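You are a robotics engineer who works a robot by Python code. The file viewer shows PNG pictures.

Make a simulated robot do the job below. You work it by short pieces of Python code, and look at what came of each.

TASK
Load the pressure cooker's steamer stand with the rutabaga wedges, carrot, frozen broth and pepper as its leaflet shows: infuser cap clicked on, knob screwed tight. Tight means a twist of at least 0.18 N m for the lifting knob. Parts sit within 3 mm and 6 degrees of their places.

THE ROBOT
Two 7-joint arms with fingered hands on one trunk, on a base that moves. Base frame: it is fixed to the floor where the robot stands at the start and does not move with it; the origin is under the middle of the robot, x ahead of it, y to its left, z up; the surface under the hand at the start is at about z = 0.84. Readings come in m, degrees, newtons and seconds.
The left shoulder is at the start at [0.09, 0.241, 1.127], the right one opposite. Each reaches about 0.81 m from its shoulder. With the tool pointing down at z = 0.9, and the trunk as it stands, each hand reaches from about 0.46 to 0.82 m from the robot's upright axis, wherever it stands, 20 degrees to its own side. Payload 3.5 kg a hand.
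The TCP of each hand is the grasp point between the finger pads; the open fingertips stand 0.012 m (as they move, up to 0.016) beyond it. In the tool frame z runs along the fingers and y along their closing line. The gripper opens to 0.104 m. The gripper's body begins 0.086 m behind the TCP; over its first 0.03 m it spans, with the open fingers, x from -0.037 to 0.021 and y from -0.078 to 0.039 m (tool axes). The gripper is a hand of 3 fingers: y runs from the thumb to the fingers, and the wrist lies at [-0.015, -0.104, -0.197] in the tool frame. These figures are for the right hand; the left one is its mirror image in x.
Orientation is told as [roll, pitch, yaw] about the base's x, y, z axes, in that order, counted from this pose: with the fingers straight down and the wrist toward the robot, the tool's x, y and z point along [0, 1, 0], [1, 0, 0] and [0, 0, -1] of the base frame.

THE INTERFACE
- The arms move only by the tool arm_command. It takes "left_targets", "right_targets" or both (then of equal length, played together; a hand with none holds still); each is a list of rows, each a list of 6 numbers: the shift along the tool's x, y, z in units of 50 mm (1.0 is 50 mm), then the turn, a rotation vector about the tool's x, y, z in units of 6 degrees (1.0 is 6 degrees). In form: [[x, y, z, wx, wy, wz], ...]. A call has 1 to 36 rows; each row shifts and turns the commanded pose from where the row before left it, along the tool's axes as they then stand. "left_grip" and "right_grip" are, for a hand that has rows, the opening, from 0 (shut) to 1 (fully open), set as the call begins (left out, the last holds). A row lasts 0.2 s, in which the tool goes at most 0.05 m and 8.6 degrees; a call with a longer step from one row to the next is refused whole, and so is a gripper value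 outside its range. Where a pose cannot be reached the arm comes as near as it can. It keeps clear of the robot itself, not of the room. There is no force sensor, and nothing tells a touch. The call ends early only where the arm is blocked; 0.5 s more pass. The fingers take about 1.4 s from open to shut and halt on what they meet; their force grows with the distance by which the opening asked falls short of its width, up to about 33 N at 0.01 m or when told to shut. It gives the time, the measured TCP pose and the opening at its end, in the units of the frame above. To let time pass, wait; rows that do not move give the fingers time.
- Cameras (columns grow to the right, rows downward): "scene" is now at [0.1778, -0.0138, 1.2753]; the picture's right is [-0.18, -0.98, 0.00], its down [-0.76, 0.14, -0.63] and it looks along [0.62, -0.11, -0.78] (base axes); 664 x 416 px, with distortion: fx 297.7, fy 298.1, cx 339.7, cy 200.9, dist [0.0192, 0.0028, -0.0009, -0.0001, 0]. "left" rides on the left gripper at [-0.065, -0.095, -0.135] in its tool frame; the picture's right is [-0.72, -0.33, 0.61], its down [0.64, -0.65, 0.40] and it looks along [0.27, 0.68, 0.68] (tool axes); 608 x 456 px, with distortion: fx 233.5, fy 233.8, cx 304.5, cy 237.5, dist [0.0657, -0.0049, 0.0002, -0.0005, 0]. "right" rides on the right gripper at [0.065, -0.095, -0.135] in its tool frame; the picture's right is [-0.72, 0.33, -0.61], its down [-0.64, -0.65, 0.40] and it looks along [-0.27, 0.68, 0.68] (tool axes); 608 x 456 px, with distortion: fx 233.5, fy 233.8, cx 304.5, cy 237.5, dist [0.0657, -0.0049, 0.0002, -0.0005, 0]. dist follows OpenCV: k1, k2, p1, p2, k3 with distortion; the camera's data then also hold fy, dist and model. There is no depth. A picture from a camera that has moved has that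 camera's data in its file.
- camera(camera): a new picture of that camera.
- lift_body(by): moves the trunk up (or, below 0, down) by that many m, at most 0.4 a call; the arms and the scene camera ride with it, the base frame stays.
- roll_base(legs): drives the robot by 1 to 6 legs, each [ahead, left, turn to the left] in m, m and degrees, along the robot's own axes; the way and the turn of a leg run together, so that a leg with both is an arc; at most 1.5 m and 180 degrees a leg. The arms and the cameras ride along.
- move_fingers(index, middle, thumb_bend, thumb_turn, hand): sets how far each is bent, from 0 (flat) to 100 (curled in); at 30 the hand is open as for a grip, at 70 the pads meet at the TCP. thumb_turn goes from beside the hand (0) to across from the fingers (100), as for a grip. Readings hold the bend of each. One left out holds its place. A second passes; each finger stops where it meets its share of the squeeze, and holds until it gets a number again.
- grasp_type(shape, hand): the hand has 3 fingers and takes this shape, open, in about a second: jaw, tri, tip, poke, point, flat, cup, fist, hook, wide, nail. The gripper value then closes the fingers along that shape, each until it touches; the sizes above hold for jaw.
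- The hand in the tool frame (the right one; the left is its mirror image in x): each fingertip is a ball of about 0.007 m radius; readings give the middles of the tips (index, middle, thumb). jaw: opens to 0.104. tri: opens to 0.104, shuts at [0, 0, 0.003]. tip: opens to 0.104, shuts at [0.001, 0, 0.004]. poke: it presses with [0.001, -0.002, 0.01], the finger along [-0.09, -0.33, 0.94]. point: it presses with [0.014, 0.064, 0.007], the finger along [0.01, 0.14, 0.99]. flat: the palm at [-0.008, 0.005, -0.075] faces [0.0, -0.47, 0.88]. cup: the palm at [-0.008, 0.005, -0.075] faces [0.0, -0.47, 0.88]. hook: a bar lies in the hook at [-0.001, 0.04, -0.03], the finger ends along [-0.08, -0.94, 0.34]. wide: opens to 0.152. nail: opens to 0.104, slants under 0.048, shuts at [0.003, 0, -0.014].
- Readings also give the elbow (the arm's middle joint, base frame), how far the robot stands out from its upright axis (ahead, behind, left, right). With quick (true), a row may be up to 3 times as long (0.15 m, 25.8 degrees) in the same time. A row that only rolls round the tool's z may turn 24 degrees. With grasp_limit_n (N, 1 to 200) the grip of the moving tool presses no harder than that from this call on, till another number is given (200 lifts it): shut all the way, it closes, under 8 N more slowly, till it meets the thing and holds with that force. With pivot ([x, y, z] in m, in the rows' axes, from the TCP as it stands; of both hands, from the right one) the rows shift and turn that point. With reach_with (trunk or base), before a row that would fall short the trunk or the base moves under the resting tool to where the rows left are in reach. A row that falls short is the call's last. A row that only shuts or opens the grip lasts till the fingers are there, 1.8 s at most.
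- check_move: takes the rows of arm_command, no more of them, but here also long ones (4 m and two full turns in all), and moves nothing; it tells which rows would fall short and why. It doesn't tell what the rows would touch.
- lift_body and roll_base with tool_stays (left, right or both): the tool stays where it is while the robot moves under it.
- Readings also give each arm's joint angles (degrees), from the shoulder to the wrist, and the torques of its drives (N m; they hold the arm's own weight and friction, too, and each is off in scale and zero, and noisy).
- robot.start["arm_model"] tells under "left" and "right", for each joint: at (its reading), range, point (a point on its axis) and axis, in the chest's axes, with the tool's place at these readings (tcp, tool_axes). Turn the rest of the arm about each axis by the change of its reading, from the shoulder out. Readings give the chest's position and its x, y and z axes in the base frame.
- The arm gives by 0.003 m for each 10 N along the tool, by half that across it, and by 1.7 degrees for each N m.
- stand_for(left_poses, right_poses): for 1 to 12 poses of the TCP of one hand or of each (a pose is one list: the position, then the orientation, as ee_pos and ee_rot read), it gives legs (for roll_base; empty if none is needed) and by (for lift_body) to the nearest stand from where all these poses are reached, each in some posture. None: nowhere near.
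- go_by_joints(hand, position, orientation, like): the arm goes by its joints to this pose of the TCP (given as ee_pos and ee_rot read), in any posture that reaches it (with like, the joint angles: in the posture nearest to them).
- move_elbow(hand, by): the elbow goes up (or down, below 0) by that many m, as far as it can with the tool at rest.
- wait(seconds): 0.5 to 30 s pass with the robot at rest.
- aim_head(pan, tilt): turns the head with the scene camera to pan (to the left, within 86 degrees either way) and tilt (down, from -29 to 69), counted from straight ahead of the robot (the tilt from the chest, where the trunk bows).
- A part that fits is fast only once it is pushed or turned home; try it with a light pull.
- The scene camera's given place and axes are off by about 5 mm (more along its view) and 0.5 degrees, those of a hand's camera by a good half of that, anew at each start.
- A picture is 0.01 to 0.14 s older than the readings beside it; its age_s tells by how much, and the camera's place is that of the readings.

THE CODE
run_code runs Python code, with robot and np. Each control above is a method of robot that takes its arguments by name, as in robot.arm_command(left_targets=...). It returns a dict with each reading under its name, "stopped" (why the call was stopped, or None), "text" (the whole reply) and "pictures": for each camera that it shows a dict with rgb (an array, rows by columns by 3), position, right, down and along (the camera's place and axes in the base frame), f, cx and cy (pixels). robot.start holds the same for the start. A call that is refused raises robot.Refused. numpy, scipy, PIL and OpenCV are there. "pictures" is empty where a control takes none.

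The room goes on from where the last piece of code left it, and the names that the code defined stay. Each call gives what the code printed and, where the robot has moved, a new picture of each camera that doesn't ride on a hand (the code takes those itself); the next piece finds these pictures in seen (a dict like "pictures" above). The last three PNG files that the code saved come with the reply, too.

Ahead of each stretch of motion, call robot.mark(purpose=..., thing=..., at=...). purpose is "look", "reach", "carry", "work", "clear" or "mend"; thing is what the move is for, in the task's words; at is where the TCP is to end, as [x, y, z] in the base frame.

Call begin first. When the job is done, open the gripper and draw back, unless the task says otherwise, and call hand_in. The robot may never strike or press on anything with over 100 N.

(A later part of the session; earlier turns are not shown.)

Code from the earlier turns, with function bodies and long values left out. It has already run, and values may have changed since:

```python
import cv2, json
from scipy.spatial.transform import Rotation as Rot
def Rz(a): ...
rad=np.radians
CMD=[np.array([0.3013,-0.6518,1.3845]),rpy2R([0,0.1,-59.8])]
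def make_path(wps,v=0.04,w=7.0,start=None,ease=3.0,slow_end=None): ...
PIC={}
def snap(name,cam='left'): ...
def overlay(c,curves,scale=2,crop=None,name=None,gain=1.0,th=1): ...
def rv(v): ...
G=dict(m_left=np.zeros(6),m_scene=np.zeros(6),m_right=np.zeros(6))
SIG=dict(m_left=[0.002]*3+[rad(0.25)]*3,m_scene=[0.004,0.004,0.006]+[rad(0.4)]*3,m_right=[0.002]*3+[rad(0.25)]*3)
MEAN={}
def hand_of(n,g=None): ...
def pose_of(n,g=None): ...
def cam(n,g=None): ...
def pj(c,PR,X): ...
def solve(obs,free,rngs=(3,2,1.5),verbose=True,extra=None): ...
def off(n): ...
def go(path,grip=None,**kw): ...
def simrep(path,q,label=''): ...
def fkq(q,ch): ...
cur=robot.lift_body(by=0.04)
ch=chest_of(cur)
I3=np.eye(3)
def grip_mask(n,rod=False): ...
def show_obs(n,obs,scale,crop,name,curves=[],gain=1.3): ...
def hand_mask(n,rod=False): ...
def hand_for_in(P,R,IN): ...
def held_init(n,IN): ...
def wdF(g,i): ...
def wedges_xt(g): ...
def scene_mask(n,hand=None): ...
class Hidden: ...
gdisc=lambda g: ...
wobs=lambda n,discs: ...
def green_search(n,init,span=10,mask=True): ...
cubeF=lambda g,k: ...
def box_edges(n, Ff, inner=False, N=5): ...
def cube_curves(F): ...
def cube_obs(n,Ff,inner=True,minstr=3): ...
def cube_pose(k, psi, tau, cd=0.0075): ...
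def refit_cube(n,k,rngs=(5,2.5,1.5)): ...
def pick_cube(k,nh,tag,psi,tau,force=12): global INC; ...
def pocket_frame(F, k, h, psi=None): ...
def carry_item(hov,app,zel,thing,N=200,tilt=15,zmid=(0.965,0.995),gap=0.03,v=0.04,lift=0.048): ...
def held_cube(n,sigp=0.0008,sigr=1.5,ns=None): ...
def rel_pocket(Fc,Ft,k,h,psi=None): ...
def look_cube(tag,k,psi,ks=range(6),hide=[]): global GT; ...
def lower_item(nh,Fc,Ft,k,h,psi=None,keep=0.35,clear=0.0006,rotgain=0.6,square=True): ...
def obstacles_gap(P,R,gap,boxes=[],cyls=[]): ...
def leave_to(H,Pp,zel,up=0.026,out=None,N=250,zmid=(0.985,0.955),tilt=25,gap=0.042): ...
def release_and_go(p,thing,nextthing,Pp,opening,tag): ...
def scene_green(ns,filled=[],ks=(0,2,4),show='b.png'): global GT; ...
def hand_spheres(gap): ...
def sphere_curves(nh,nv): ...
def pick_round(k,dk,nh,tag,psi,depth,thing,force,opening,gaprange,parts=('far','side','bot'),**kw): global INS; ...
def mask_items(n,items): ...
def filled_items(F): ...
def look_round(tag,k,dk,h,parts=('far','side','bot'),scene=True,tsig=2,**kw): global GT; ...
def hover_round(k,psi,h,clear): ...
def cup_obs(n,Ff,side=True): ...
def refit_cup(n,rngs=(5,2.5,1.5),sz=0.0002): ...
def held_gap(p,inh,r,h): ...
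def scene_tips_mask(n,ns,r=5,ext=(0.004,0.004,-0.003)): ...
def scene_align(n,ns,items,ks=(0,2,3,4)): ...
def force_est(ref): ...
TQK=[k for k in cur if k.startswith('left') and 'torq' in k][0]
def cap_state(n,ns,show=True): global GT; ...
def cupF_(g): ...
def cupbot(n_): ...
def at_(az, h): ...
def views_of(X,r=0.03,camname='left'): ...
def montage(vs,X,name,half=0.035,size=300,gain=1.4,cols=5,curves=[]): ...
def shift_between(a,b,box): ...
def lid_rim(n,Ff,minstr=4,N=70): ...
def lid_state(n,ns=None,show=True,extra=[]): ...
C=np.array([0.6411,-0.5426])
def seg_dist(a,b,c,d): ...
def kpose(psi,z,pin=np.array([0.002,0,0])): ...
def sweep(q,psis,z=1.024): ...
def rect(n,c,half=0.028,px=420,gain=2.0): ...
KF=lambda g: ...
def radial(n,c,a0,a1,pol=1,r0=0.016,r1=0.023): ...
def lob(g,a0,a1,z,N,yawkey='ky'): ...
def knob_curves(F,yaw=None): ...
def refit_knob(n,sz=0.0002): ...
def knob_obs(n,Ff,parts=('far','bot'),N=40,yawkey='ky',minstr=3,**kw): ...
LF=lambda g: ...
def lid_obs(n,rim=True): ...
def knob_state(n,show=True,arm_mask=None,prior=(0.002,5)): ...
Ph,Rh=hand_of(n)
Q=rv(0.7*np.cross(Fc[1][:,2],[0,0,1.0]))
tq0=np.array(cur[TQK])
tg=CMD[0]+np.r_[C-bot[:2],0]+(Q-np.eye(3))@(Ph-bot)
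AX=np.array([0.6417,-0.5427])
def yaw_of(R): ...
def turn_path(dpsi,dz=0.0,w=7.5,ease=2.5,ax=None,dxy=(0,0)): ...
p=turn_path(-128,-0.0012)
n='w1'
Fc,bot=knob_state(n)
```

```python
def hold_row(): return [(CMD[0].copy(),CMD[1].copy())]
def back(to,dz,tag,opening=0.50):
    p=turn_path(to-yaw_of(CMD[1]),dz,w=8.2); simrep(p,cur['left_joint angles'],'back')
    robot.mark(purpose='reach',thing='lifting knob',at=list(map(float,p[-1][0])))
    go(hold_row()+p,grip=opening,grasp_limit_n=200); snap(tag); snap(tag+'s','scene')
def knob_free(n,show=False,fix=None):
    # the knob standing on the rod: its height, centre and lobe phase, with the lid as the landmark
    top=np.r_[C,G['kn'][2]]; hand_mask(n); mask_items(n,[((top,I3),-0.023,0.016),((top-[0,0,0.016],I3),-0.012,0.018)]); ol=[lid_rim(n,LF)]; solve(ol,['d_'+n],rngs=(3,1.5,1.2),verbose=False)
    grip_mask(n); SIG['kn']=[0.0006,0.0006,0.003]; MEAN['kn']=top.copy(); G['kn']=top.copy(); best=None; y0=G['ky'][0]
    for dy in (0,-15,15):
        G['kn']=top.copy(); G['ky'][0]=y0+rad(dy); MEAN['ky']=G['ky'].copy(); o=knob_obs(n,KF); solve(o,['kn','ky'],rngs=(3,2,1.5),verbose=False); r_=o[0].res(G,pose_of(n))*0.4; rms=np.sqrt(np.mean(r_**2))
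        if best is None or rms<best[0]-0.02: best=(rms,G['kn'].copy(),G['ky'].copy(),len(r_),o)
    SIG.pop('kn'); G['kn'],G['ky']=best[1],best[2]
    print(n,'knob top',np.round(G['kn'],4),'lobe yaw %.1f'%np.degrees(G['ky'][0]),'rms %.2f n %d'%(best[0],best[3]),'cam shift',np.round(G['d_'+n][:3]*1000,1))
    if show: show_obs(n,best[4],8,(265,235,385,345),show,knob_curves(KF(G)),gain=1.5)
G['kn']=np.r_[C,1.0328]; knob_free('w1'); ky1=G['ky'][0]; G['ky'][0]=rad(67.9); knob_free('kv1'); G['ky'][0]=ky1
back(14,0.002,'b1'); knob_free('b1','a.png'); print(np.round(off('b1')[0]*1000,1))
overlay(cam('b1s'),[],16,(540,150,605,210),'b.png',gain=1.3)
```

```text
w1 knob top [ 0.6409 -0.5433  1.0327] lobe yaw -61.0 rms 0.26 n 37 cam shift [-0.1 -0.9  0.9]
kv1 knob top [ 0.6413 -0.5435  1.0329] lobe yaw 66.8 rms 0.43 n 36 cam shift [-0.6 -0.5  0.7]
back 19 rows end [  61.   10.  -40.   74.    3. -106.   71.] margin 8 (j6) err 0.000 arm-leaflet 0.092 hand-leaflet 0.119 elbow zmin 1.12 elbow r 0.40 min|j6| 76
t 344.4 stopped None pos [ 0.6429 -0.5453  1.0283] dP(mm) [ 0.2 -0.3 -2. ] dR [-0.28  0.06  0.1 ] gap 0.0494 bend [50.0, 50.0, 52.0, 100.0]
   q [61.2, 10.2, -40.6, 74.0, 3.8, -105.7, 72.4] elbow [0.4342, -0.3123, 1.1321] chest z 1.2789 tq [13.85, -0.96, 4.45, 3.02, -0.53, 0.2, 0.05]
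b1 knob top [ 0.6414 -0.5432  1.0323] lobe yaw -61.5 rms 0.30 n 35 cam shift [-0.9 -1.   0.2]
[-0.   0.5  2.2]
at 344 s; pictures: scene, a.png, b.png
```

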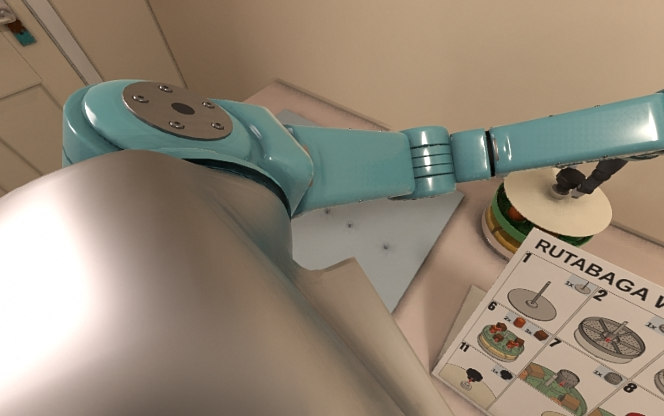

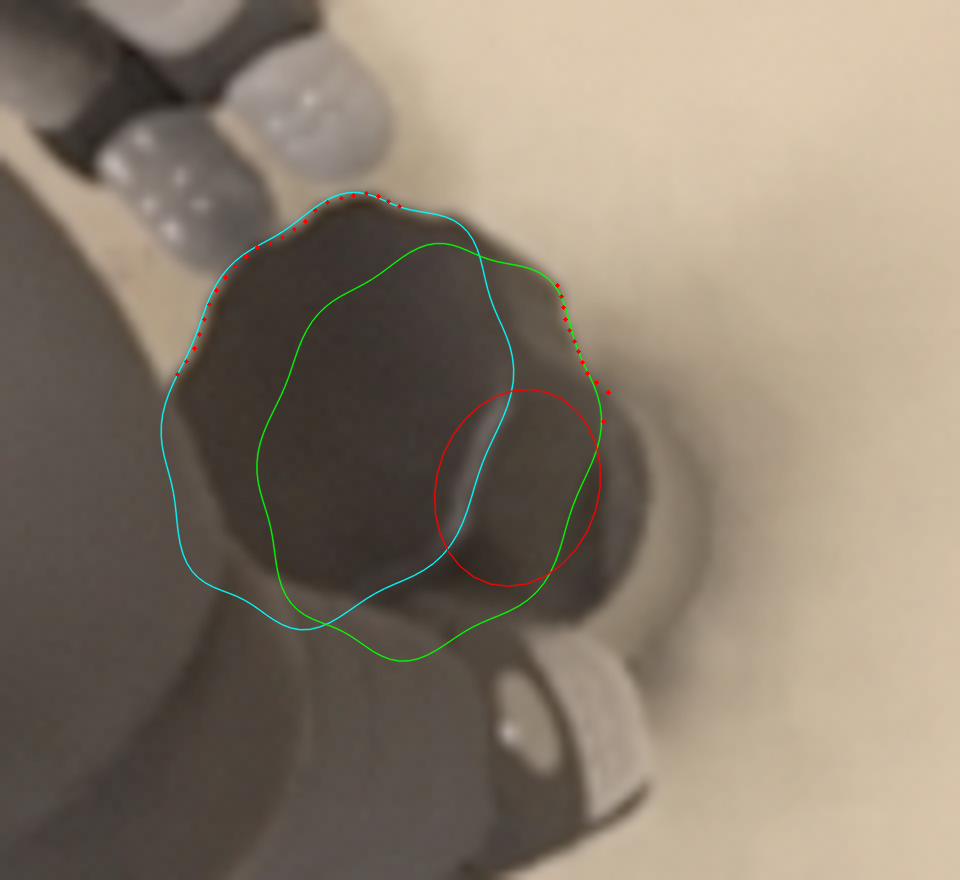

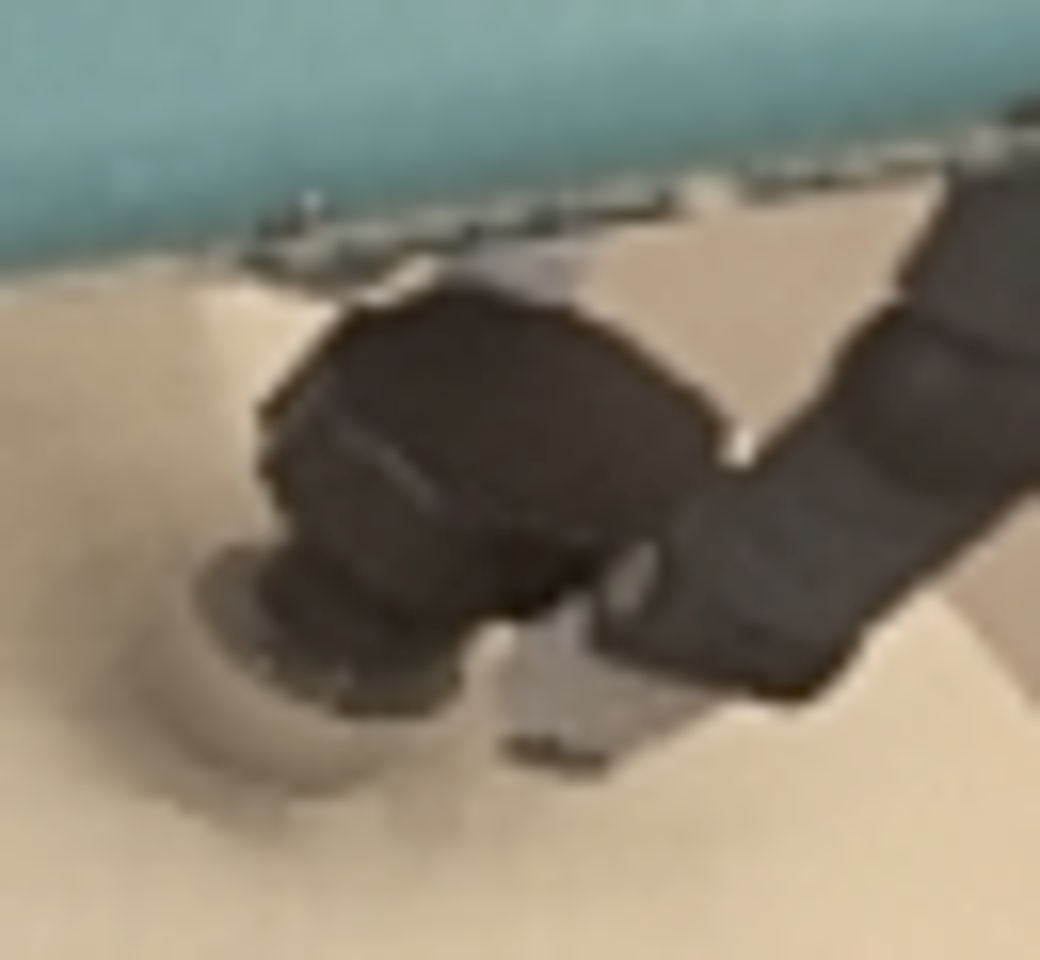

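```python
LOG=[]
def stroke(dpsi,dz,tag,force=12,w=8.0,show=None,close=True):
    p=turn_path(dpsi,dz,w=w); simrep(p,cur['left_joint angles'],'stroke')
    robot.mark(purpose='work',thing='lifting knob',at=list(map(float,p[-1][0])))
    if close: go(hold_row()+p,grip=0,grasp_limit_n=force)
    else: go(p)
    snap(tag); snap(tag+'s','scene'); y0=G['ky'][0]; G['ky'][0]+=rad(dpsi); knob_free(tag,show)
    ws=shift_between('kv1s',tag+'s',(488,224,501,239))[0]-shift_between('kv1s',tag+'s',(520,245,560,275))[0]
    print('knob turned %.1f of %.1f'%(np.degrees(G['ky'][0]-y0),dpsi),'wedge gap px',np.round(ws,2),'off',np.round(off(tag)[0]*1000,1)); LOG.append((tag,G['kn'][2],np.degrees(G['ky'][0]),np.array(cur[TQK])))
stroke(-132,-0.0016,'w2',show='a.png')
overlay(cam('w2s'),[],16,(540,150,605,210),'b.png',gain=1.3)
```

```text
stroke 19 rows end [ 77.  16. -39.  33.  78. -90. -76.] margin 9 (j6) err 0.000 arm-leaflet 0.094 hand-leaflet 0.119 elbow zmin 1.12 elbow r 0.40 min|j6| 75
t 349.8 stopped None pos [ 0.6387 -0.5423  1.0275] dP(mm) [-0.6 -0.3 -1.2] dR [-0.35  0.15 -0.3 ] gap 0.0316 bend [58.0, 57.0, 57.0, 100.0]
   q [77.1, 15.5, -37.9, 31.3, 77.8, -90.0, -77.9] elbow [0.4751, -0.3004, 1.2117] chest z 1.2786 tq [15.58, 0.97, 2.98, 2.5, 0.06, 0.68, -0.17]
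w2 knob top [ 0.6409 -0.5431  1.0326] lobe yaw -192.5 rms 0.21 n 37 cam shift [-0.2 -0.6  0.2]
knob turned -131.0 of -132.0 wedge gap px [-0.03  0.01] off [0.4 0.6 0.3]
at 350 s; pictures: scene, a.png, b.png
```

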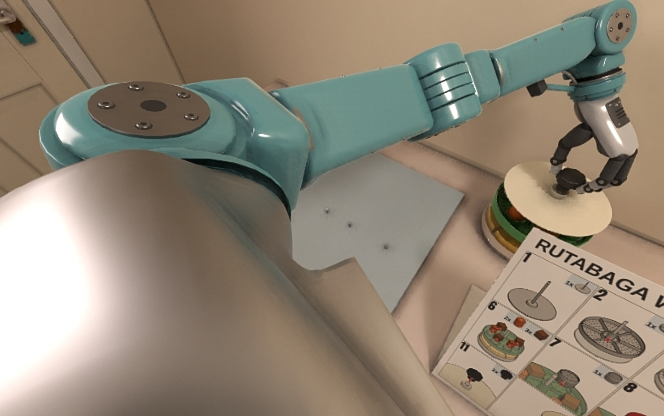

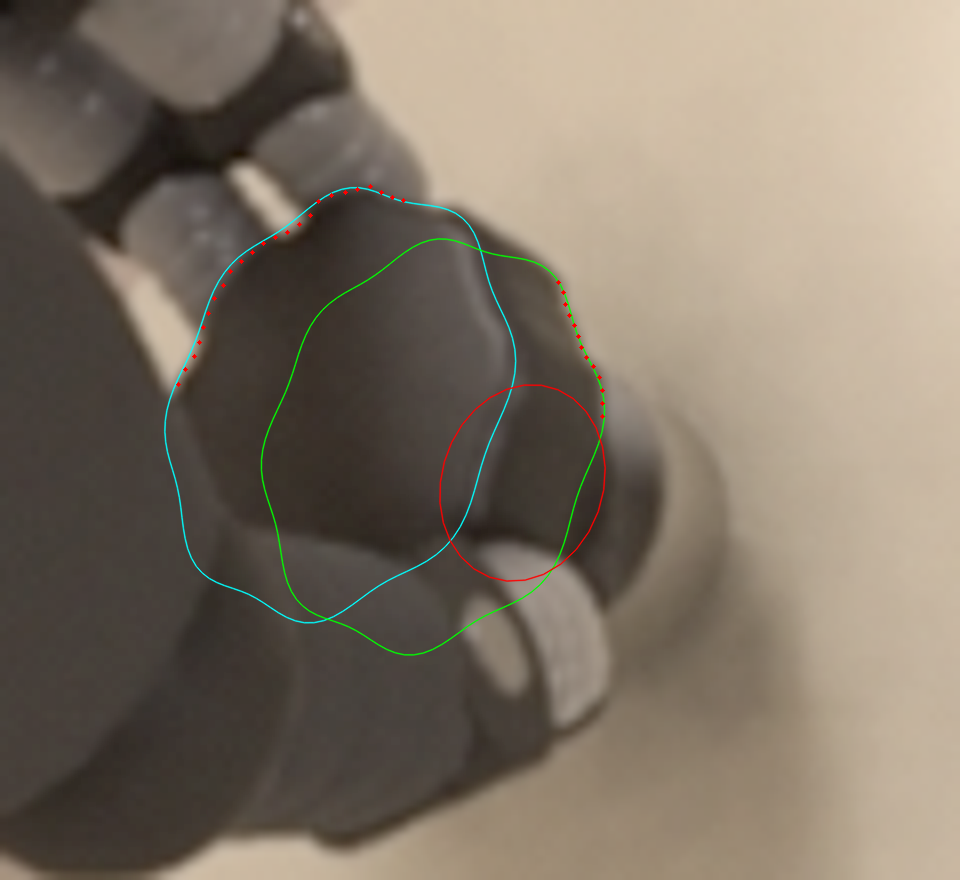

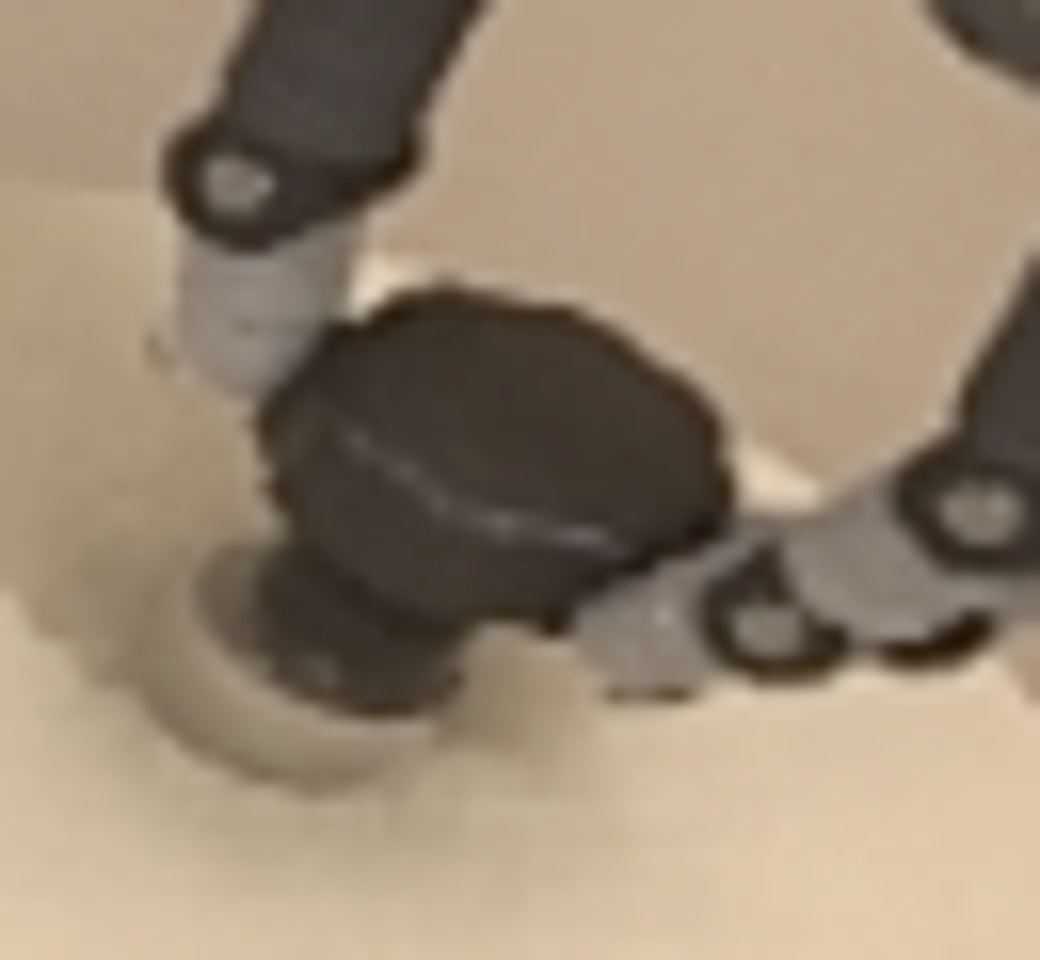

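```python
def scene_lid(n):
    ns=n+'s'; top=np.r_[C,1.033]; scene_mask(ns,n); mask_items(ns,[((top,I3),-0.023,0.016),((top-[0,0,0.016],I3),-0.016,0.03)])
    pts=fkq(np.array(PIC[n]['state']['left_joint angles']),ch)[2]; PR=pose_of(ns)
    for X in pts[3]+np.linspace(0,1,12)[:,None]*(pts[5]-pts[3]):
        u=pj(PIC[ns],PR,X)[0]; cv2.circle(PIC[ns]['mask'],(int(u[0]),int(u[1])),int(0.048*298/((X-PR[0])@PR[1])[2]),0,-1)
    solve([lid_rim(ns,LF,N=140)],['d_'+ns],rngs=(2.5,1.5,1.2),verbose=False)
def knob_both(n,yaw,show=None):
    ns=n+'s'; scene_lid(n); scene_tips_mask(n,ns,r=4,ext=(0.002,0.002,-0.004)); grip_mask(n)
    G['ky'][0]=rad(yaw); MEAN['ky']=G['ky'].copy(); G['kn']=np.r_[C,G['kn'][2]]; MEAN['kn']=G['kn'].copy(); SIG['kn']=[0.002,0.002,0.003]
    o=knob_obs(n,KF)+knob_obs(ns,KF,('far',),N=30); solve(o,['kn','ky'],rngs=(2,1.5,1.2),verbose=False); a=G['kn'].copy()
    G['kn']=np.r_[C+[-0.0001,-0.0006],a[2]]; MEAN['kn']=G['kn'].copy(); SIG['kn']=[1e-5,1e-5,0.003]; solve(o[1:],['kn'],rngs=(1.5,1.2),verbose=False); b=G['kn'][2]
    solve(o[:1],['kn'],rngs=(1.5,1.2),verbose=False); c_=G['kn'][2]; SIG.pop('kn')
    print(n,'both',np.round(a,4),'scene-only z %.4f hand-only z %.4f'%(b,c_),[(len(r_),round(float(np.sqrt(np.mean(r_**2))*x.sig),2)) for x in o for r_ in [x.res(G,pose_of(x.n))] if len(r_)]); G['kn']=a
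for n_,y_ in (('kv1',66.8),('w1',-61),('b1',-61.5),('w2',-192.5)): knob_both(n_,y_)
```

```text
kv1 both [ 0.6411 -0.5436  1.0331] scene-only z 1.0333 hand-only z 1.0331 [(34, 0.41), (9, 0.18)]
w1 both [ 0.641 -0.543  1.033] scene-only z 1.0331 hand-only z 1.0328 [(37, 0.28), (30, 0.16)]
b1 both [ 0.6413 -0.5434  1.0326] scene-only z 1.0329 hand-only z 1.0327 [(35, 0.3), (22, 0.16)]
w2 both [ 0.6409 -0.543   1.0327] scene-only z 1.0327 hand-only z 1.0324 [(37, 0.2), (29, 0.13)]
at 350 s; pictures: none, as the robot has not moved
```

```python
tq0=np.array(cur[TQK])
robot.mark(purpose='work',thing='lifting knob',at=list(map(float,CMD[0]+[0,0,0.0026])))
go([(CMD[0]+[0,0,0.0013],CMD[1]),(CMD[0]+[0,0,0.0026],CMD[1])]); n='w2p'; snap(n); snap(n+'s','scene'); print(force_est(tq0))
knob_free(n); print('off',np.round(off(n)[0]*1000,1)); knob_both(n,-192.5)
print(shift_between('w2s','w2ps',(555,165,590,185)),shift_between('w2s','w2ps',(500,190,530,225)),shift_between('w2s','w2ps',(520,245,560,275)))
```

```text
t 350.7 stopped None pos [ 0.6387 -0.5422  1.0278] dP(mm) [-0.6 -0.2 -3.5] dR [-0.17  0.05 -0.3 ] gap 0.0316 bend [58.0, 57.0, 57.0, 100.0]
   q [77.2, 15.5, -38.0, 31.3, 77.8, -90.2, -77.8] elbow [0.4746, -0.3014, 1.2118] chest z 1.2786 tq [16.93, 2.4, 3.96, 3.39, 0.24, 0.78, -0.12]
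(array([-1.2, -1.5, -3.1]), array([1.35, 1.43, 0.98, 0.89, 0.18, 0.1 , 0.05]))
w2p knob top [ 0.6409 -0.5431  1.0326] lobe yaw -192.2 rms 0.21 n 37 cam shift [ 0.6 -0.7  0.6]
off [0.3 0.5 2.6]
w2p both [ 0.6409 -0.5429  1.0327] scene-only z 1.0326 hand-only z 1.0324 [(37, 0.23), (29, 0.14)]
(array([ 0.05, -0.04], dtype=float32), 0.998) (array([-0.05,  0.02], dtype=float32), 1.0) (array([-0.07,  0.19], dtype=float32), 0.997)
at 351 s; pictures: scene
```

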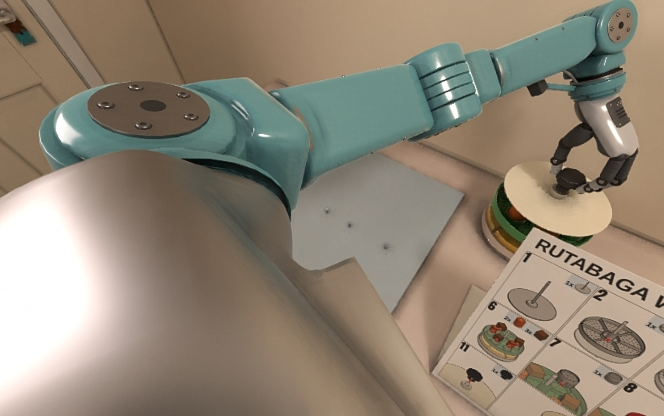

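```python
def cycle(i,force=6,dpsi=-132,dz=-0.0018,show=None):
    top=G['kn'][2]
    back(14,top-0.0018-CMD[0][2],'b%d'%(i-1)); knob_free('b%d'%(i-1))
    stroke(dpsi,dz,'w%d'%i,force=force,show=show); knob_both('w%d'%i,np.degrees(G['ky'][0]))
cycle(3,show='a.png')
overlay(cam('w3s'),[],16,(540,150,605,210),'b.png',gain=1.3)
```

```text
back 19 rows end [  62.   11.  -42.   74.    5. -106.   73.] margin 8 (j6) err 0.000 arm-leaflet 0.095 hand-leaflet 0.120 elbow zmin 1.12 elbow r 0.41 min|j6| 75
t 356.1 stopped None pos [ 0.6419 -0.5443  1.0288] dP(mm) [-0.8  0.7 -2.1] dR [-0.16 -0.02  0.2 ] gap 0.052 bend [50.0, 50.0, 50.0, 100.0]
   q [62.3, 11.2, -42.7, 74.2, 6.0, -105.9, 73.8] elbow [0.4417, -0.305, 1.1378] chest z 1.2782 tq [14.14, -0.35, 4.37, 2.89, -0.5, 0.29, -0.02]
b2 knob top [ 0.6414 -0.5434  1.0319] lobe yaw -192.8 rms 0.29 n 35 cam shift [ 0.  -0.1 -0.1]
stroke 19 rows end [ 77.  17. -40.  33.  80. -90. -76.] margin 9 (j6) err 0.000 arm-leaflet 0.098 hand-leaflet 0.120 elbow zmin 1.13 elbow r 0.41 min|j6| 74
t 361.1 stopped None pos [ 0.6396 -0.5418  1.0283] dP(mm) [ 0.3  0.2 -0.8] dR [-0.31  0.01 -0.2 ] gap 0.0348 bend [58.0, 58.0, 55.0, 100.0]
   q [77.4, 15.7, -39.5, 31.2, 79.4, -89.4, -77.8] elbow [0.4721, -0.2974, 1.2119] chest z 1.2789 tq [15.41, 1.09, 3.23, 2.32, -0.09, 0.72, -0.19]
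w3 knob top [ 0.6408 -0.5431  1.0318] lobe yaw -323.2 rms 0.30 n 38 cam shift [ 0.3 -0.7  0.3]
knob turned -130.4 of -132.0 wedge gap px [ 0.14 -0.18] off [0.1 1.2 0.2]
w3 both [ 0.6409 -0.5427  1.0322] scene-only z 1.0321 hand-only z 1.0317 [(38, 0.36), (29, 0.23)]
at 361 s; pictures: scene, a.png, b.png
```

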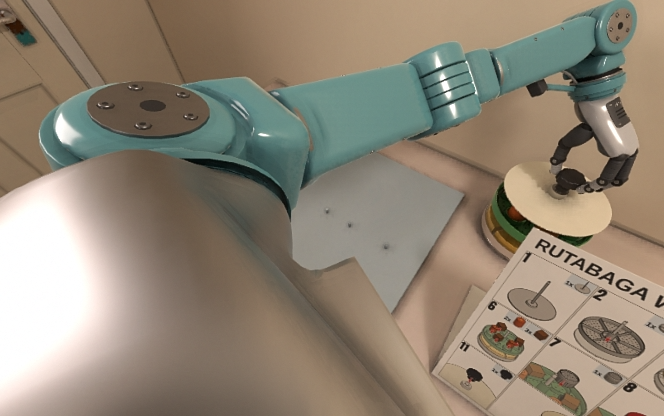

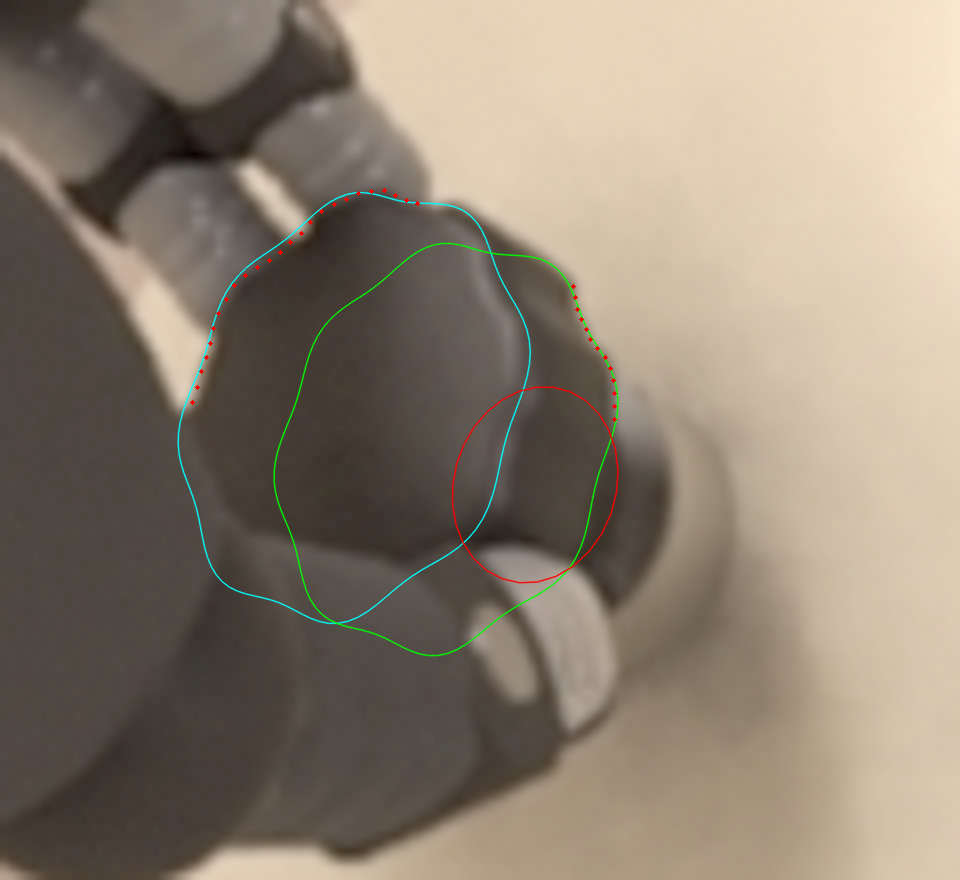

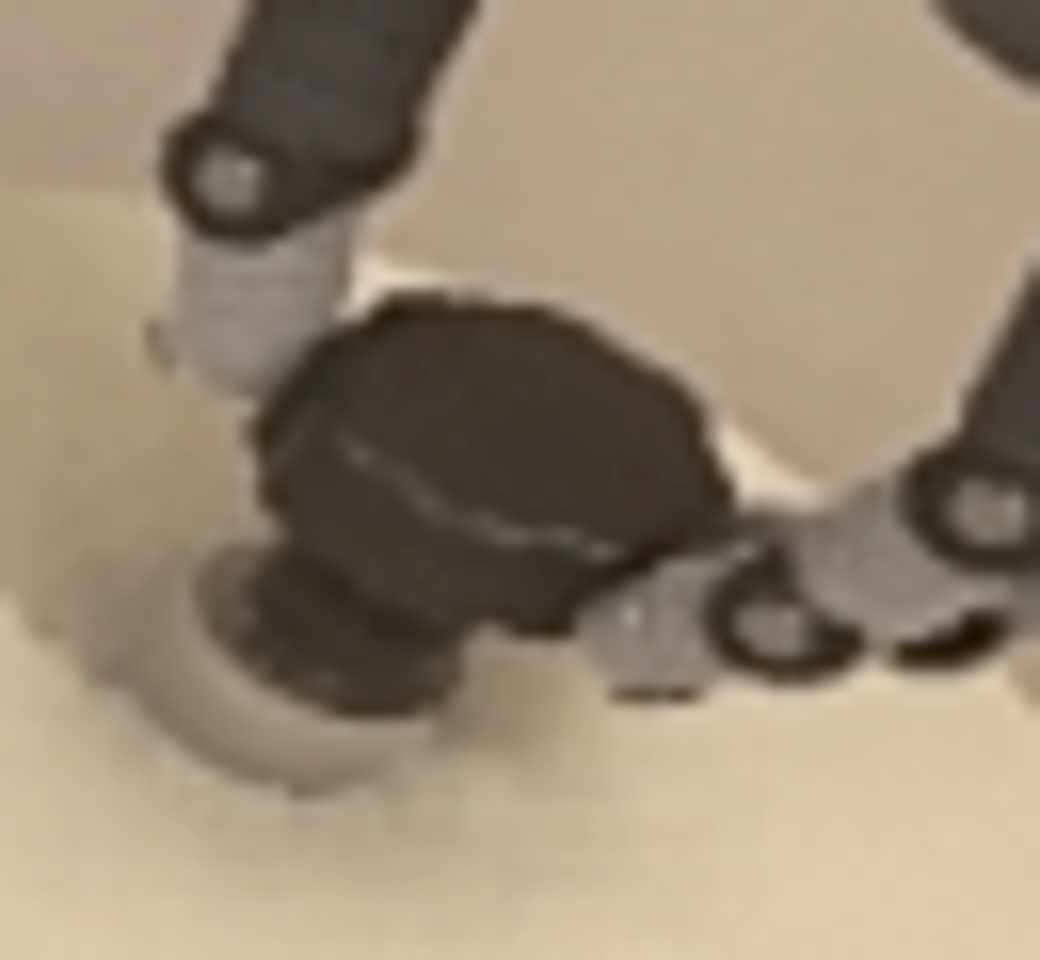

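```python
def cycle(i,force=6,dpsi=-135,dz=-0.0018,show=None,start=16):
    top=G['kn'][2]
    back(start,top-0.0018-CMD[0][2],'b%d'%(i-1)); knob_free('b%d'%(i-1)); y0=G['ky'][0]
    stroke(dpsi,dz,'w%d'%i,force=force,show=show); slip=np.degrees(G['ky'][0]-y0)-dpsi; knob_both('w%d'%i,np.degrees(G['ky'][0]))
    ws=shift_between('kv1s','w%ds'%i,(488,224,501,239))[0]-shift_between('kv1s','w%ds'%i,(520,245,560,275))[0]
    return abs(slip)<6 and np.linalg.norm(ws)<0.6 and cur[TQK][6]>-0.3
for i in (4,5,6):
    ok=cycle(i,show='a.png'); print('---',i,ok)
    if not ok: break
overlay(cam('w%ds'%i),[],16,(540,150,605,210),'b.png',gain=1.3)
```

```text
back 19 rows end [  63.   11.  -44.   73.    6. -107.   76.] margin 8 (j6) err 0.000 arm-leaflet 0.097 hand-leaflet 0.120 elbow zmin 1.13 elbow r 0.41 min|j6| 74
t 366.2 stopped None pos [ 0.6442 -0.5434  1.0272] dP(mm) [ 1.4  1.5 -3.2] dR [-0.16 -0.02  0.1 ] gap 0.0514 bend [50.0, 50.0, 50.0, 100.0]
   q [62.8, 10.8, -43.0, 72.9, 5.8, -106.4, 75.4] elbow [0.442, -0.3091, 1.1376] chest z 1.2792 tq [14.29, -1.16, 3.91, 2.22, -0.55, 0.13, 0.09]
b3 knob top [ 0.6413 -0.5433  1.0314] lobe yaw -321.6 rms 0.16 n 35 cam shift [-0.7 -0.8  0.7]
stroke 20 rows end [ 78.  16. -41.  31.  80. -90. -78.] margin 8 (j6) err 0.000 arm-leaflet 0.097 hand-leaflet 0.119 elbow zmin 1.13 elbow r 0.41 min|j6| 74
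t 371.5 stopped None pos [ 0.6408 -0.5428  1.0277] dP(mm) [ 1.5 -0.9 -0.9] dR [-0.48  0.11 -0.1 ] gap 0.0328 bend [57.0, 58.0, 56.0, 100.0]
   q [78.4, 15.2, -40.0, 28.8, 79.9, -89.6, -79.9] elbow [0.4726, -0.2995, 1.2172] chest z 1.2801 tq [15.27, 3.56, 2.42, 2.43, -0.68, 0.41, -0.14]
w4 knob top [ 0.6409 -0.543   1.0315] lobe yaw -455.5 rms 0.19 n 39 cam shift [ 0.  -0.9  0.6]
knob turned -133.9 of -135.0 wedge gap px [0.31 0.12] off [-0.6  1.5 -0.5]
w4 both [ 0.641  -0.5428  1.0317] scene-only z 1.0317 hand-only z 1.0313 [(39, 0.2), (30, 0.2)]
--- 4 True
back 19 rows end [  63.   11.  -44.   73.    7. -107.   76.] margin 8 (j6) err 0.000 arm-leaflet 0.097 hand-leaflet 0.119 elbow zmin 1.13 elbow r 0.41 min|j6| 73
t 376.8 stopped None pos [ 0.6445 -0.5436  1.0282] dP(mm) [ 1.7  1.3 -1.7] dR [0.1  0.16 0.2 ] gap 0.0524 bend [50.0, 50.0, 50.0, 100.0]
   q [64.1, 11.8, -45.4, 72.5, 8.5, -106.4, 76.9] elbow [0.4434, -0.3085, 1.1435] chest z 1.2795 tq [13.96, -1.24, 4.41, 2.87, -0.35, 0.12, 0.07]
b4 knob top [ 0.6415 -0.5433  1.031 ] lobe yaw -457.3 rms 0.22 n 36 cam shift [-0.8 -0.3  0.4]
stroke 20 rows end [ 78.  16. -43.  31.  82. -89. -78.] margin 8 (j6) err 0.000 arm-leaflet 0.101 hand-leaflet 0.119 elbow zmin 1.13 elbow r 0.41 min|j6| 72
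t 382.5 stopped None pos [ 0.6402 -0.5418  1.0285] dP(mm) [0.9 0.1 0.4] dR [-0.61  0.3  -0.3 ] gap 0.0336 bend [58.0, 58.0, 57.0, 100.0]
   q [78.9, 15.2, -41.7, 28.1, 81.6, -89.4, -80.3] elbow [0.4734, -0.3041, 1.2182] chest z 1.279 tq [14.21, 3.58, 2.03, 1.48, -0.83, -0.01, -0.09]
w5 knob top [ 0.6408 -0.543   1.0311] lobe yaw -590.4 rms 0.26 n 39 cam shift [ 0.5 -1.5  0.3]
knob turned -133.1 of -135.0 wedge gap px [ 0.14 -0.11] off [-0.6  1.5 -0.5]
w5 both [ 0.6408 -0.543   1.0312] scene-only z 1.0311 hand-only z 1.0309 [(39, 0.3), (29, 0.13)]
--- 5 True
back 19 rows end [  64.   12.  -46.   73.    9. -107.   77.] margin 8 (j6) err 0.000 arm-leaflet 0.100 hand-leaflet 0.119 elbow zmin 1.13 elbow r 0.41 min|j6| 72
t 387.7 stopped None pos [ 0.6448 -0.5415  1.0288] dP(mm) [ 2.   3.4 -0.6] dR [0.07 0.25 0.2 ] gap 0.0521 bend [50.0, 50.0, 50.0, 100.0]
   q [65.0, 12.8, -47.5, 72.5, 10.8, -106.0, 78.3] elbow [0.4471, -0.3052, 1.1464] chest z 1.279 tq [13.76, 0.09, 4.42, 2.85, -0.46, 0.15, -0.01]
b5 knob top [ 0.6413 -0.5434  1.0307] lobe yaw -589.2 rms 0.22 n 37 cam shift [-0.5 -1.3  0.1]
stroke 20 rows end [ 78.  17. -45.  31.  84. -89. -78.] margin 9 (j6) err 0.000 arm-leaflet 0.104 hand-leaflet 0.119 elbow zmin 1.14 elbow r 0.42 min|j6| 71
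t 393.6 stopped None pos [ 0.6415 -0.5435  1.0283] dP(mm) [ 2.2 -1.6  0.7] dR [-0.48  0.11  0.  ] gap 0.0314 bend [57.0, 59.0, 57.0, 100.0]
   q [79.3, 15.3, -43.1, 27.4, 82.9, -88.8, -80.5] elbow [0.4723, -0.3066, 1.2224] chest z 1.2792 tq [13.57, 4.28, 1.93, 1.41, -0.89, -0.44, 0.03]
w6 knob top [ 0.6408 -0.5426  1.0309] lobe yaw -721.9 rms 0.24 n 40 cam shift [ 0.4 -1.1  1. ]
knob turned -132.7 of -135.0 wedge gap px [0.4  0.19] off [-1.4  2.1 -1.2]
w6 both [ 0.6408 -0.5428  1.0308] scene-only z 1.0307 hand-only z 1.0303 [(40, 0.32), (27, 0.2)]
--- 6 True
at 394 s; pictures: scene, a.png, b.png
```

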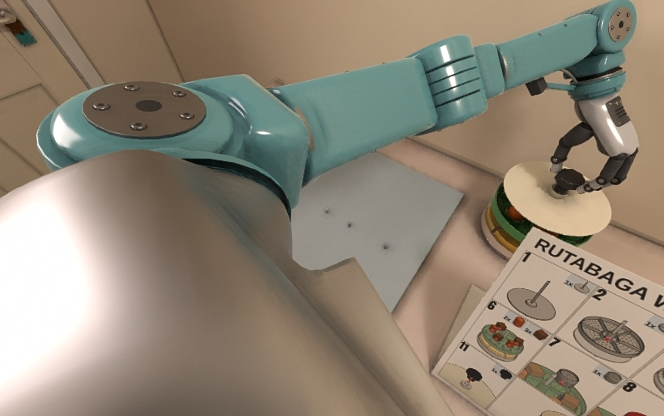

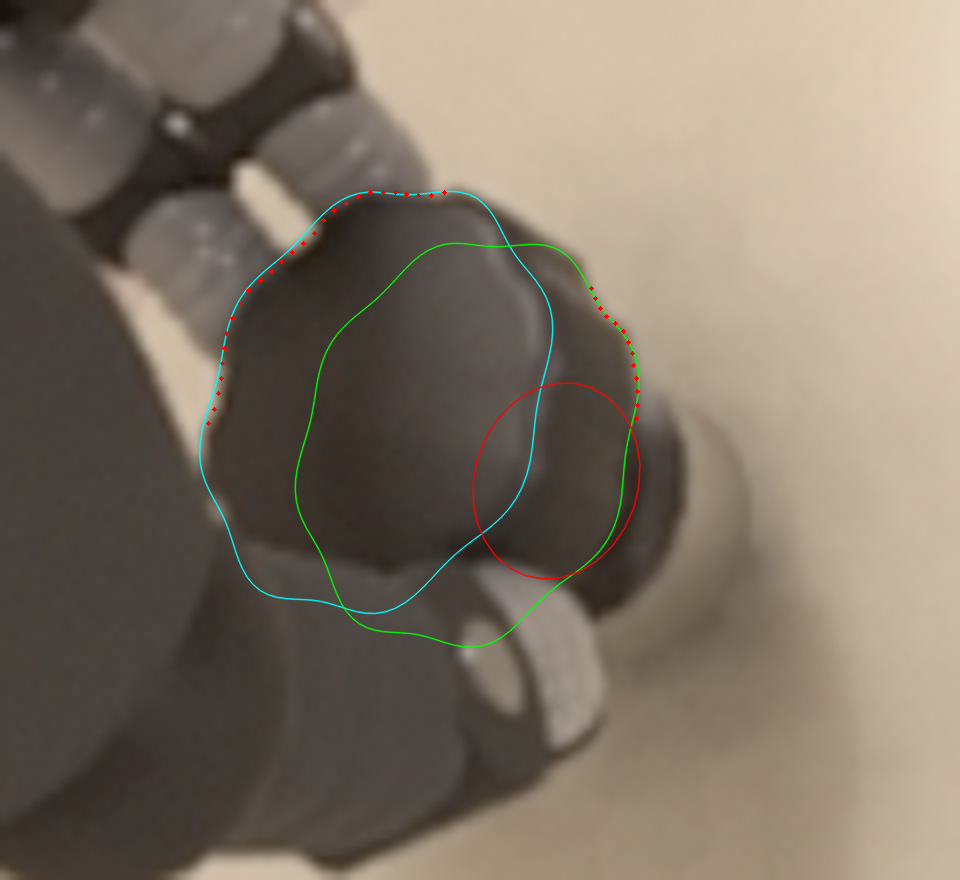

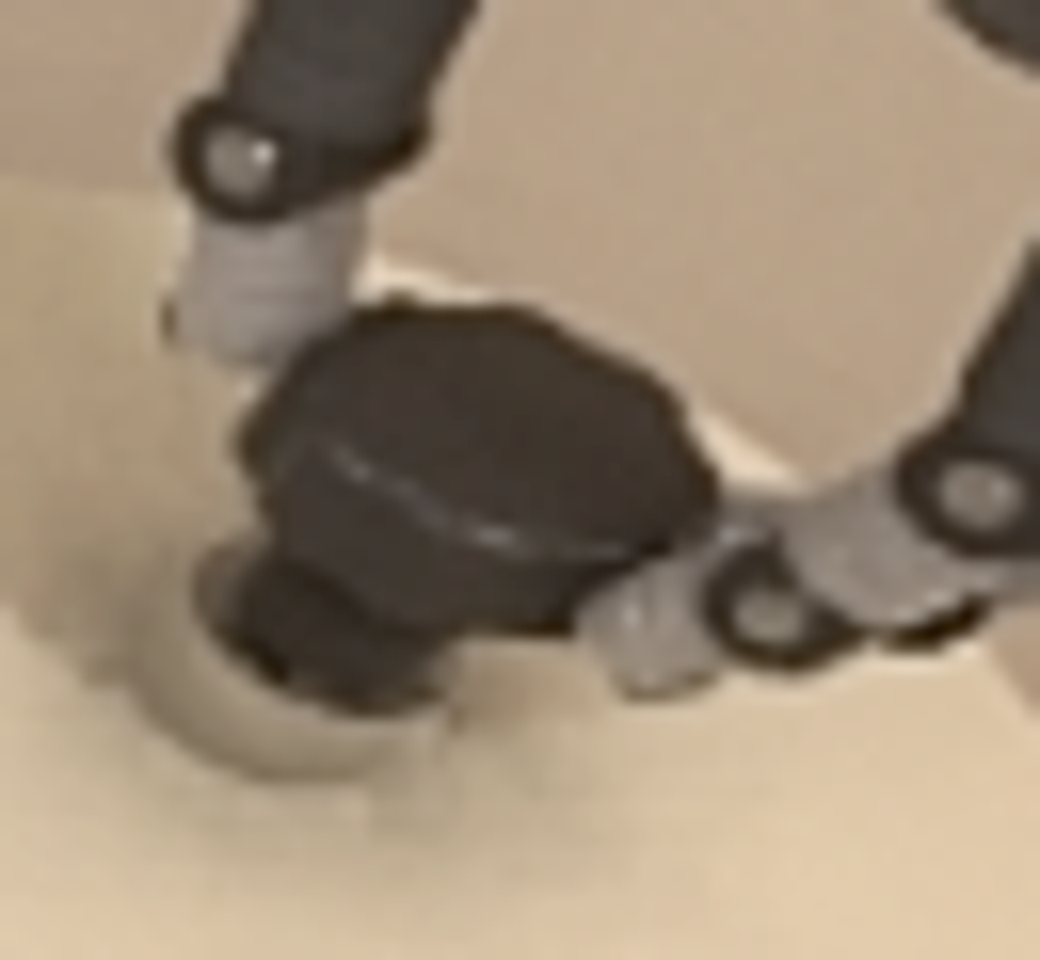

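```python
for n_ in ['kt','kv1','w1','b1','w2','w2p','b2','w3','b3','w4','b4','w5','b5','w6']:
    dP,dR=off(n_); Ph,Rh=hand_of(n_); print(n_,'cmd-actual base',np.round(dP*1000,1),'tool',np.round(Rh.T@dP*1000,1),'rot tool',np.round(Rh.T@Rot.from_matrix(dR).as_rotvec(degrees=True),2),'knob axis in hand',np.round((Rh.T@(np.r_[0.6411,-0.5431,Ph[2]]-Ph))[:2]*1000,1))
```

```text
kt cmd-actual base [ 0.6 -0.1  1.6] tool [-0.2  0.6 -1.6] rot tool [ 0.19  0.01 -0.14] knob axis in hand [2.  0.7]
kv1 cmd-actual base [ 0.4  0.7 -1.3] tool [0.6 0.5 1.3] rot tool [ 0.03 -0.01 -0.18] knob axis in hand [ 2.8 -0.6]
w1 cmd-actual base [ 0.5  0.6 -1.8] tool [ 0.2 -0.8  1.8] rot tool [0.13 0.17 0.24] knob axis in hand [ 2.3 -0.6]
b1 cmd-actual base [-0.   0.5  2.2] tool [ 0.5  0.1 -2.2] rot tool [-0.13  0.38  0.11] knob axis in hand [ 2.7 -1. ]
w2 cmd-actual base [0.4 0.6 0.3] tool [ 0.  -0.7 -0.3] rot tool [ 0.25 -0.01 -0.24] knob axis in hand [ 2.2 -0.5]
w2p cmd-actual base [0.3 0.5 2.6] tool [ 0.  -0.6 -2.6] rot tool [ 0.15  0.08 -0.3 ] knob axis in hand [ 2.2 -0.5]
b2 cmd-actual base [-0.2 -0.3  1.5] tool [-0.3 -0.3 -1.5] rot tool [-0.01  0.26  0.18] knob axis in hand [ 2.  -1.4]
w3 cmd-actual base [0.1 1.2 0.2] tool [-0.5 -1.1 -0.2] rot tool [ 0.29 -0.06 -0.16] knob axis in hand [ 1.6 -0.9]
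b3 cmd-actual base [-0.9 -0.9  1.2] tool [-0.6 -1.1 -1.2] rot tool [-0.05  0.26  0.12] knob axis in hand [ 1.7 -2.3]
w4 cmd-actual base [-0.6  1.5 -0.5] tool [-1.2 -1.1  0.5] rot tool [ 0.45 -0.15 -0.02] knob axis in hand [ 0.9 -0.9]
b4 cmd-actual base [-1.2 -1.6  0.8] tool [-1.2 -1.5 -0.8] rot tool [-0.14 -0.08  0.21] knob axis in hand [ 1.1 -2.7]
w5 cmd-actual base [-0.6  1.5 -0.5] tool [-1.2 -1.   0.5] rot tool [ 0.62 -0.   -0.25] knob axis in hand [ 0.9 -0.8]
b5 cmd-actual base [-2.  -2.2  0.6] tool [-1.5 -2.5 -0.6] rot tool [-0.23 -0.03  0.14] knob axis in hand [ 0.7 -3.7]
w6 cmd-actual base [-1.4  2.1 -1.2] tool [-2.2 -1.1  1.2] rot tool [ 0.56 -0.07 -0.04] knob axis in hand [-0.1 -0.9]
at 394 s; pictures: none, as the robot has not moved
```

```python
REF=np.array([0.0003,0.0002,-0.0017]); PINK=np.array([0.0024,0.0,0])
def back(to,zend,tag,opening=0.50,pred=np.zeros(3)):
    CMD[0]=CMD[0]+CMD[1]@pred
    dpsi=to-yaw_of(CMD[1]); pe=turn_path(dpsi)[-1]; want=np.r_[AX,zend]-pe[1]@PINK
    p=turn_path(dpsi,want[2]-pe[0][2],w=8.2,dxy=want[:2]-pe[0][:2]); simrep(p,cur['left_joint angles'],'back')
    robot.mark(purpose='reach',thing='lifting knob',at=list(map(float,p[-1][0])))
    go(hold_row()+p,grip=opening,grasp_limit_n=200); snap(tag); snap(tag+'s','scene'); knob_free(tag)
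    Ph,Rh=hand_of(tag); d=Rh.T@off(tag)[0]-REF; print('drift left over',np.round(-d*1000,1),'knob axis in hand',np.round((Rh.T@(np.r_[0.6411,-0.5431,Ph[2]]-Ph))[:2]*1000,1))
    return -d
def cycle(i,pred,force=6,dpsi=-135,dz=-0.0018,show=None,start=16):
    d=back(start,G['kn'][2]-0.0020,'b%d'%(i-1),pred=pred); y0=G['ky'][0]
    stroke(dpsi,dz,'w%d'%i,force=force,show=show); slip=np.degrees(G['ky'][0]-y0)-dpsi; knob_both('w%d'%i,np.degrees(G['ky'][0]))
    ws=shift_between('kv1s','w%ds'%i,(488,224,501,239))[0]-shift_between('kv1s','w%ds'%i,(520,245,560,275))[0]
    return abs(slip)<6 and np.linalg.norm(ws)<0.7 and cur[TQK][6]>-0.3,d
ok,d=cycle(7,np.array([0.0023,0.0032,-0.0013]),show='a.png'); print(ok,d)
```

```text
back 19 rows end [  65.   13.  -48.   73.   11. -106.   79.] margin 8 (j6) err 0.000 arm-leaflet 0.103 hand-leaflet 0.122 elbow zmin 1.14 elbow r 0.41 min|j6| 71
t 398.9 stopped None pos [ 0.6447 -0.5382  1.0267] dP(mm) [ 2.3  6.8 -2.1] dR [0.04 0.35 0.  ] gap 0.0529 bend [50.0, 50.0, 50.0, 100.0]
   q [64.9, 14.0, -48.5, 73.5, 12.2, -105.9, 78.9] elbow [0.4507, -0.2982, 1.1496] chest z 1.2793 tq [13.33, -0.12, 4.73, 2.82, -0.41, 0.23, -0.03]
b6 knob top [ 0.6411 -0.5436  1.0306] lobe yaw -721.4 rms 0.21 n 39 cam shift [-1.4 -0.8  0.1]
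drift left over [5.3 3.9 0.4] knob axis in hand [-2.8 -4.3]
stroke 20 rows end [ 79.  17. -46.  31.  85. -88. -78.] margin 9 (j6) err 0.000 arm-leaflet 0.105 hand-leaflet 0.118 elbow zmin 1.14 elbow r 0.42 min|j6| 70
t 404.4 stopped None pos [ 0.6409 -0.5423  1.0278] dP(mm) [ 1.3 -0.8  0.8] dR [-0.84  0.08  0.1 ] gap 0.0322 bend [57.0, 61.0, 56.0, 100.0]
   q [78.5, 16.7, -44.4, 29.9, 84.6, -88.2, -79.6] elbow [0.4755, -0.2967, 1.2177] chest z 1.2798 tq [11.82, 3.63, 1.15, 0.48, -0.9, -1.81, 0.11]
w7 knob top [ 0.6403 -0.5415  1.0306] lobe yaw -845.5 rms 0.41 n 43 cam shift [ 2.8 -2.6 -1. ]
knob turned -124.2 of -135.0 wedge gap px [-0.35  0.1 ] off [-3.9  3.   0.8]
w7 both [ 0.6404 -0.5411  1.031 ] scene-only z 1.0303 hand-only z 1.0289 [(38, 0.73), (25, 0.72)]
False [0.0053 0.0039 0.0004]
at 404 s; pictures: scene, a.png
```

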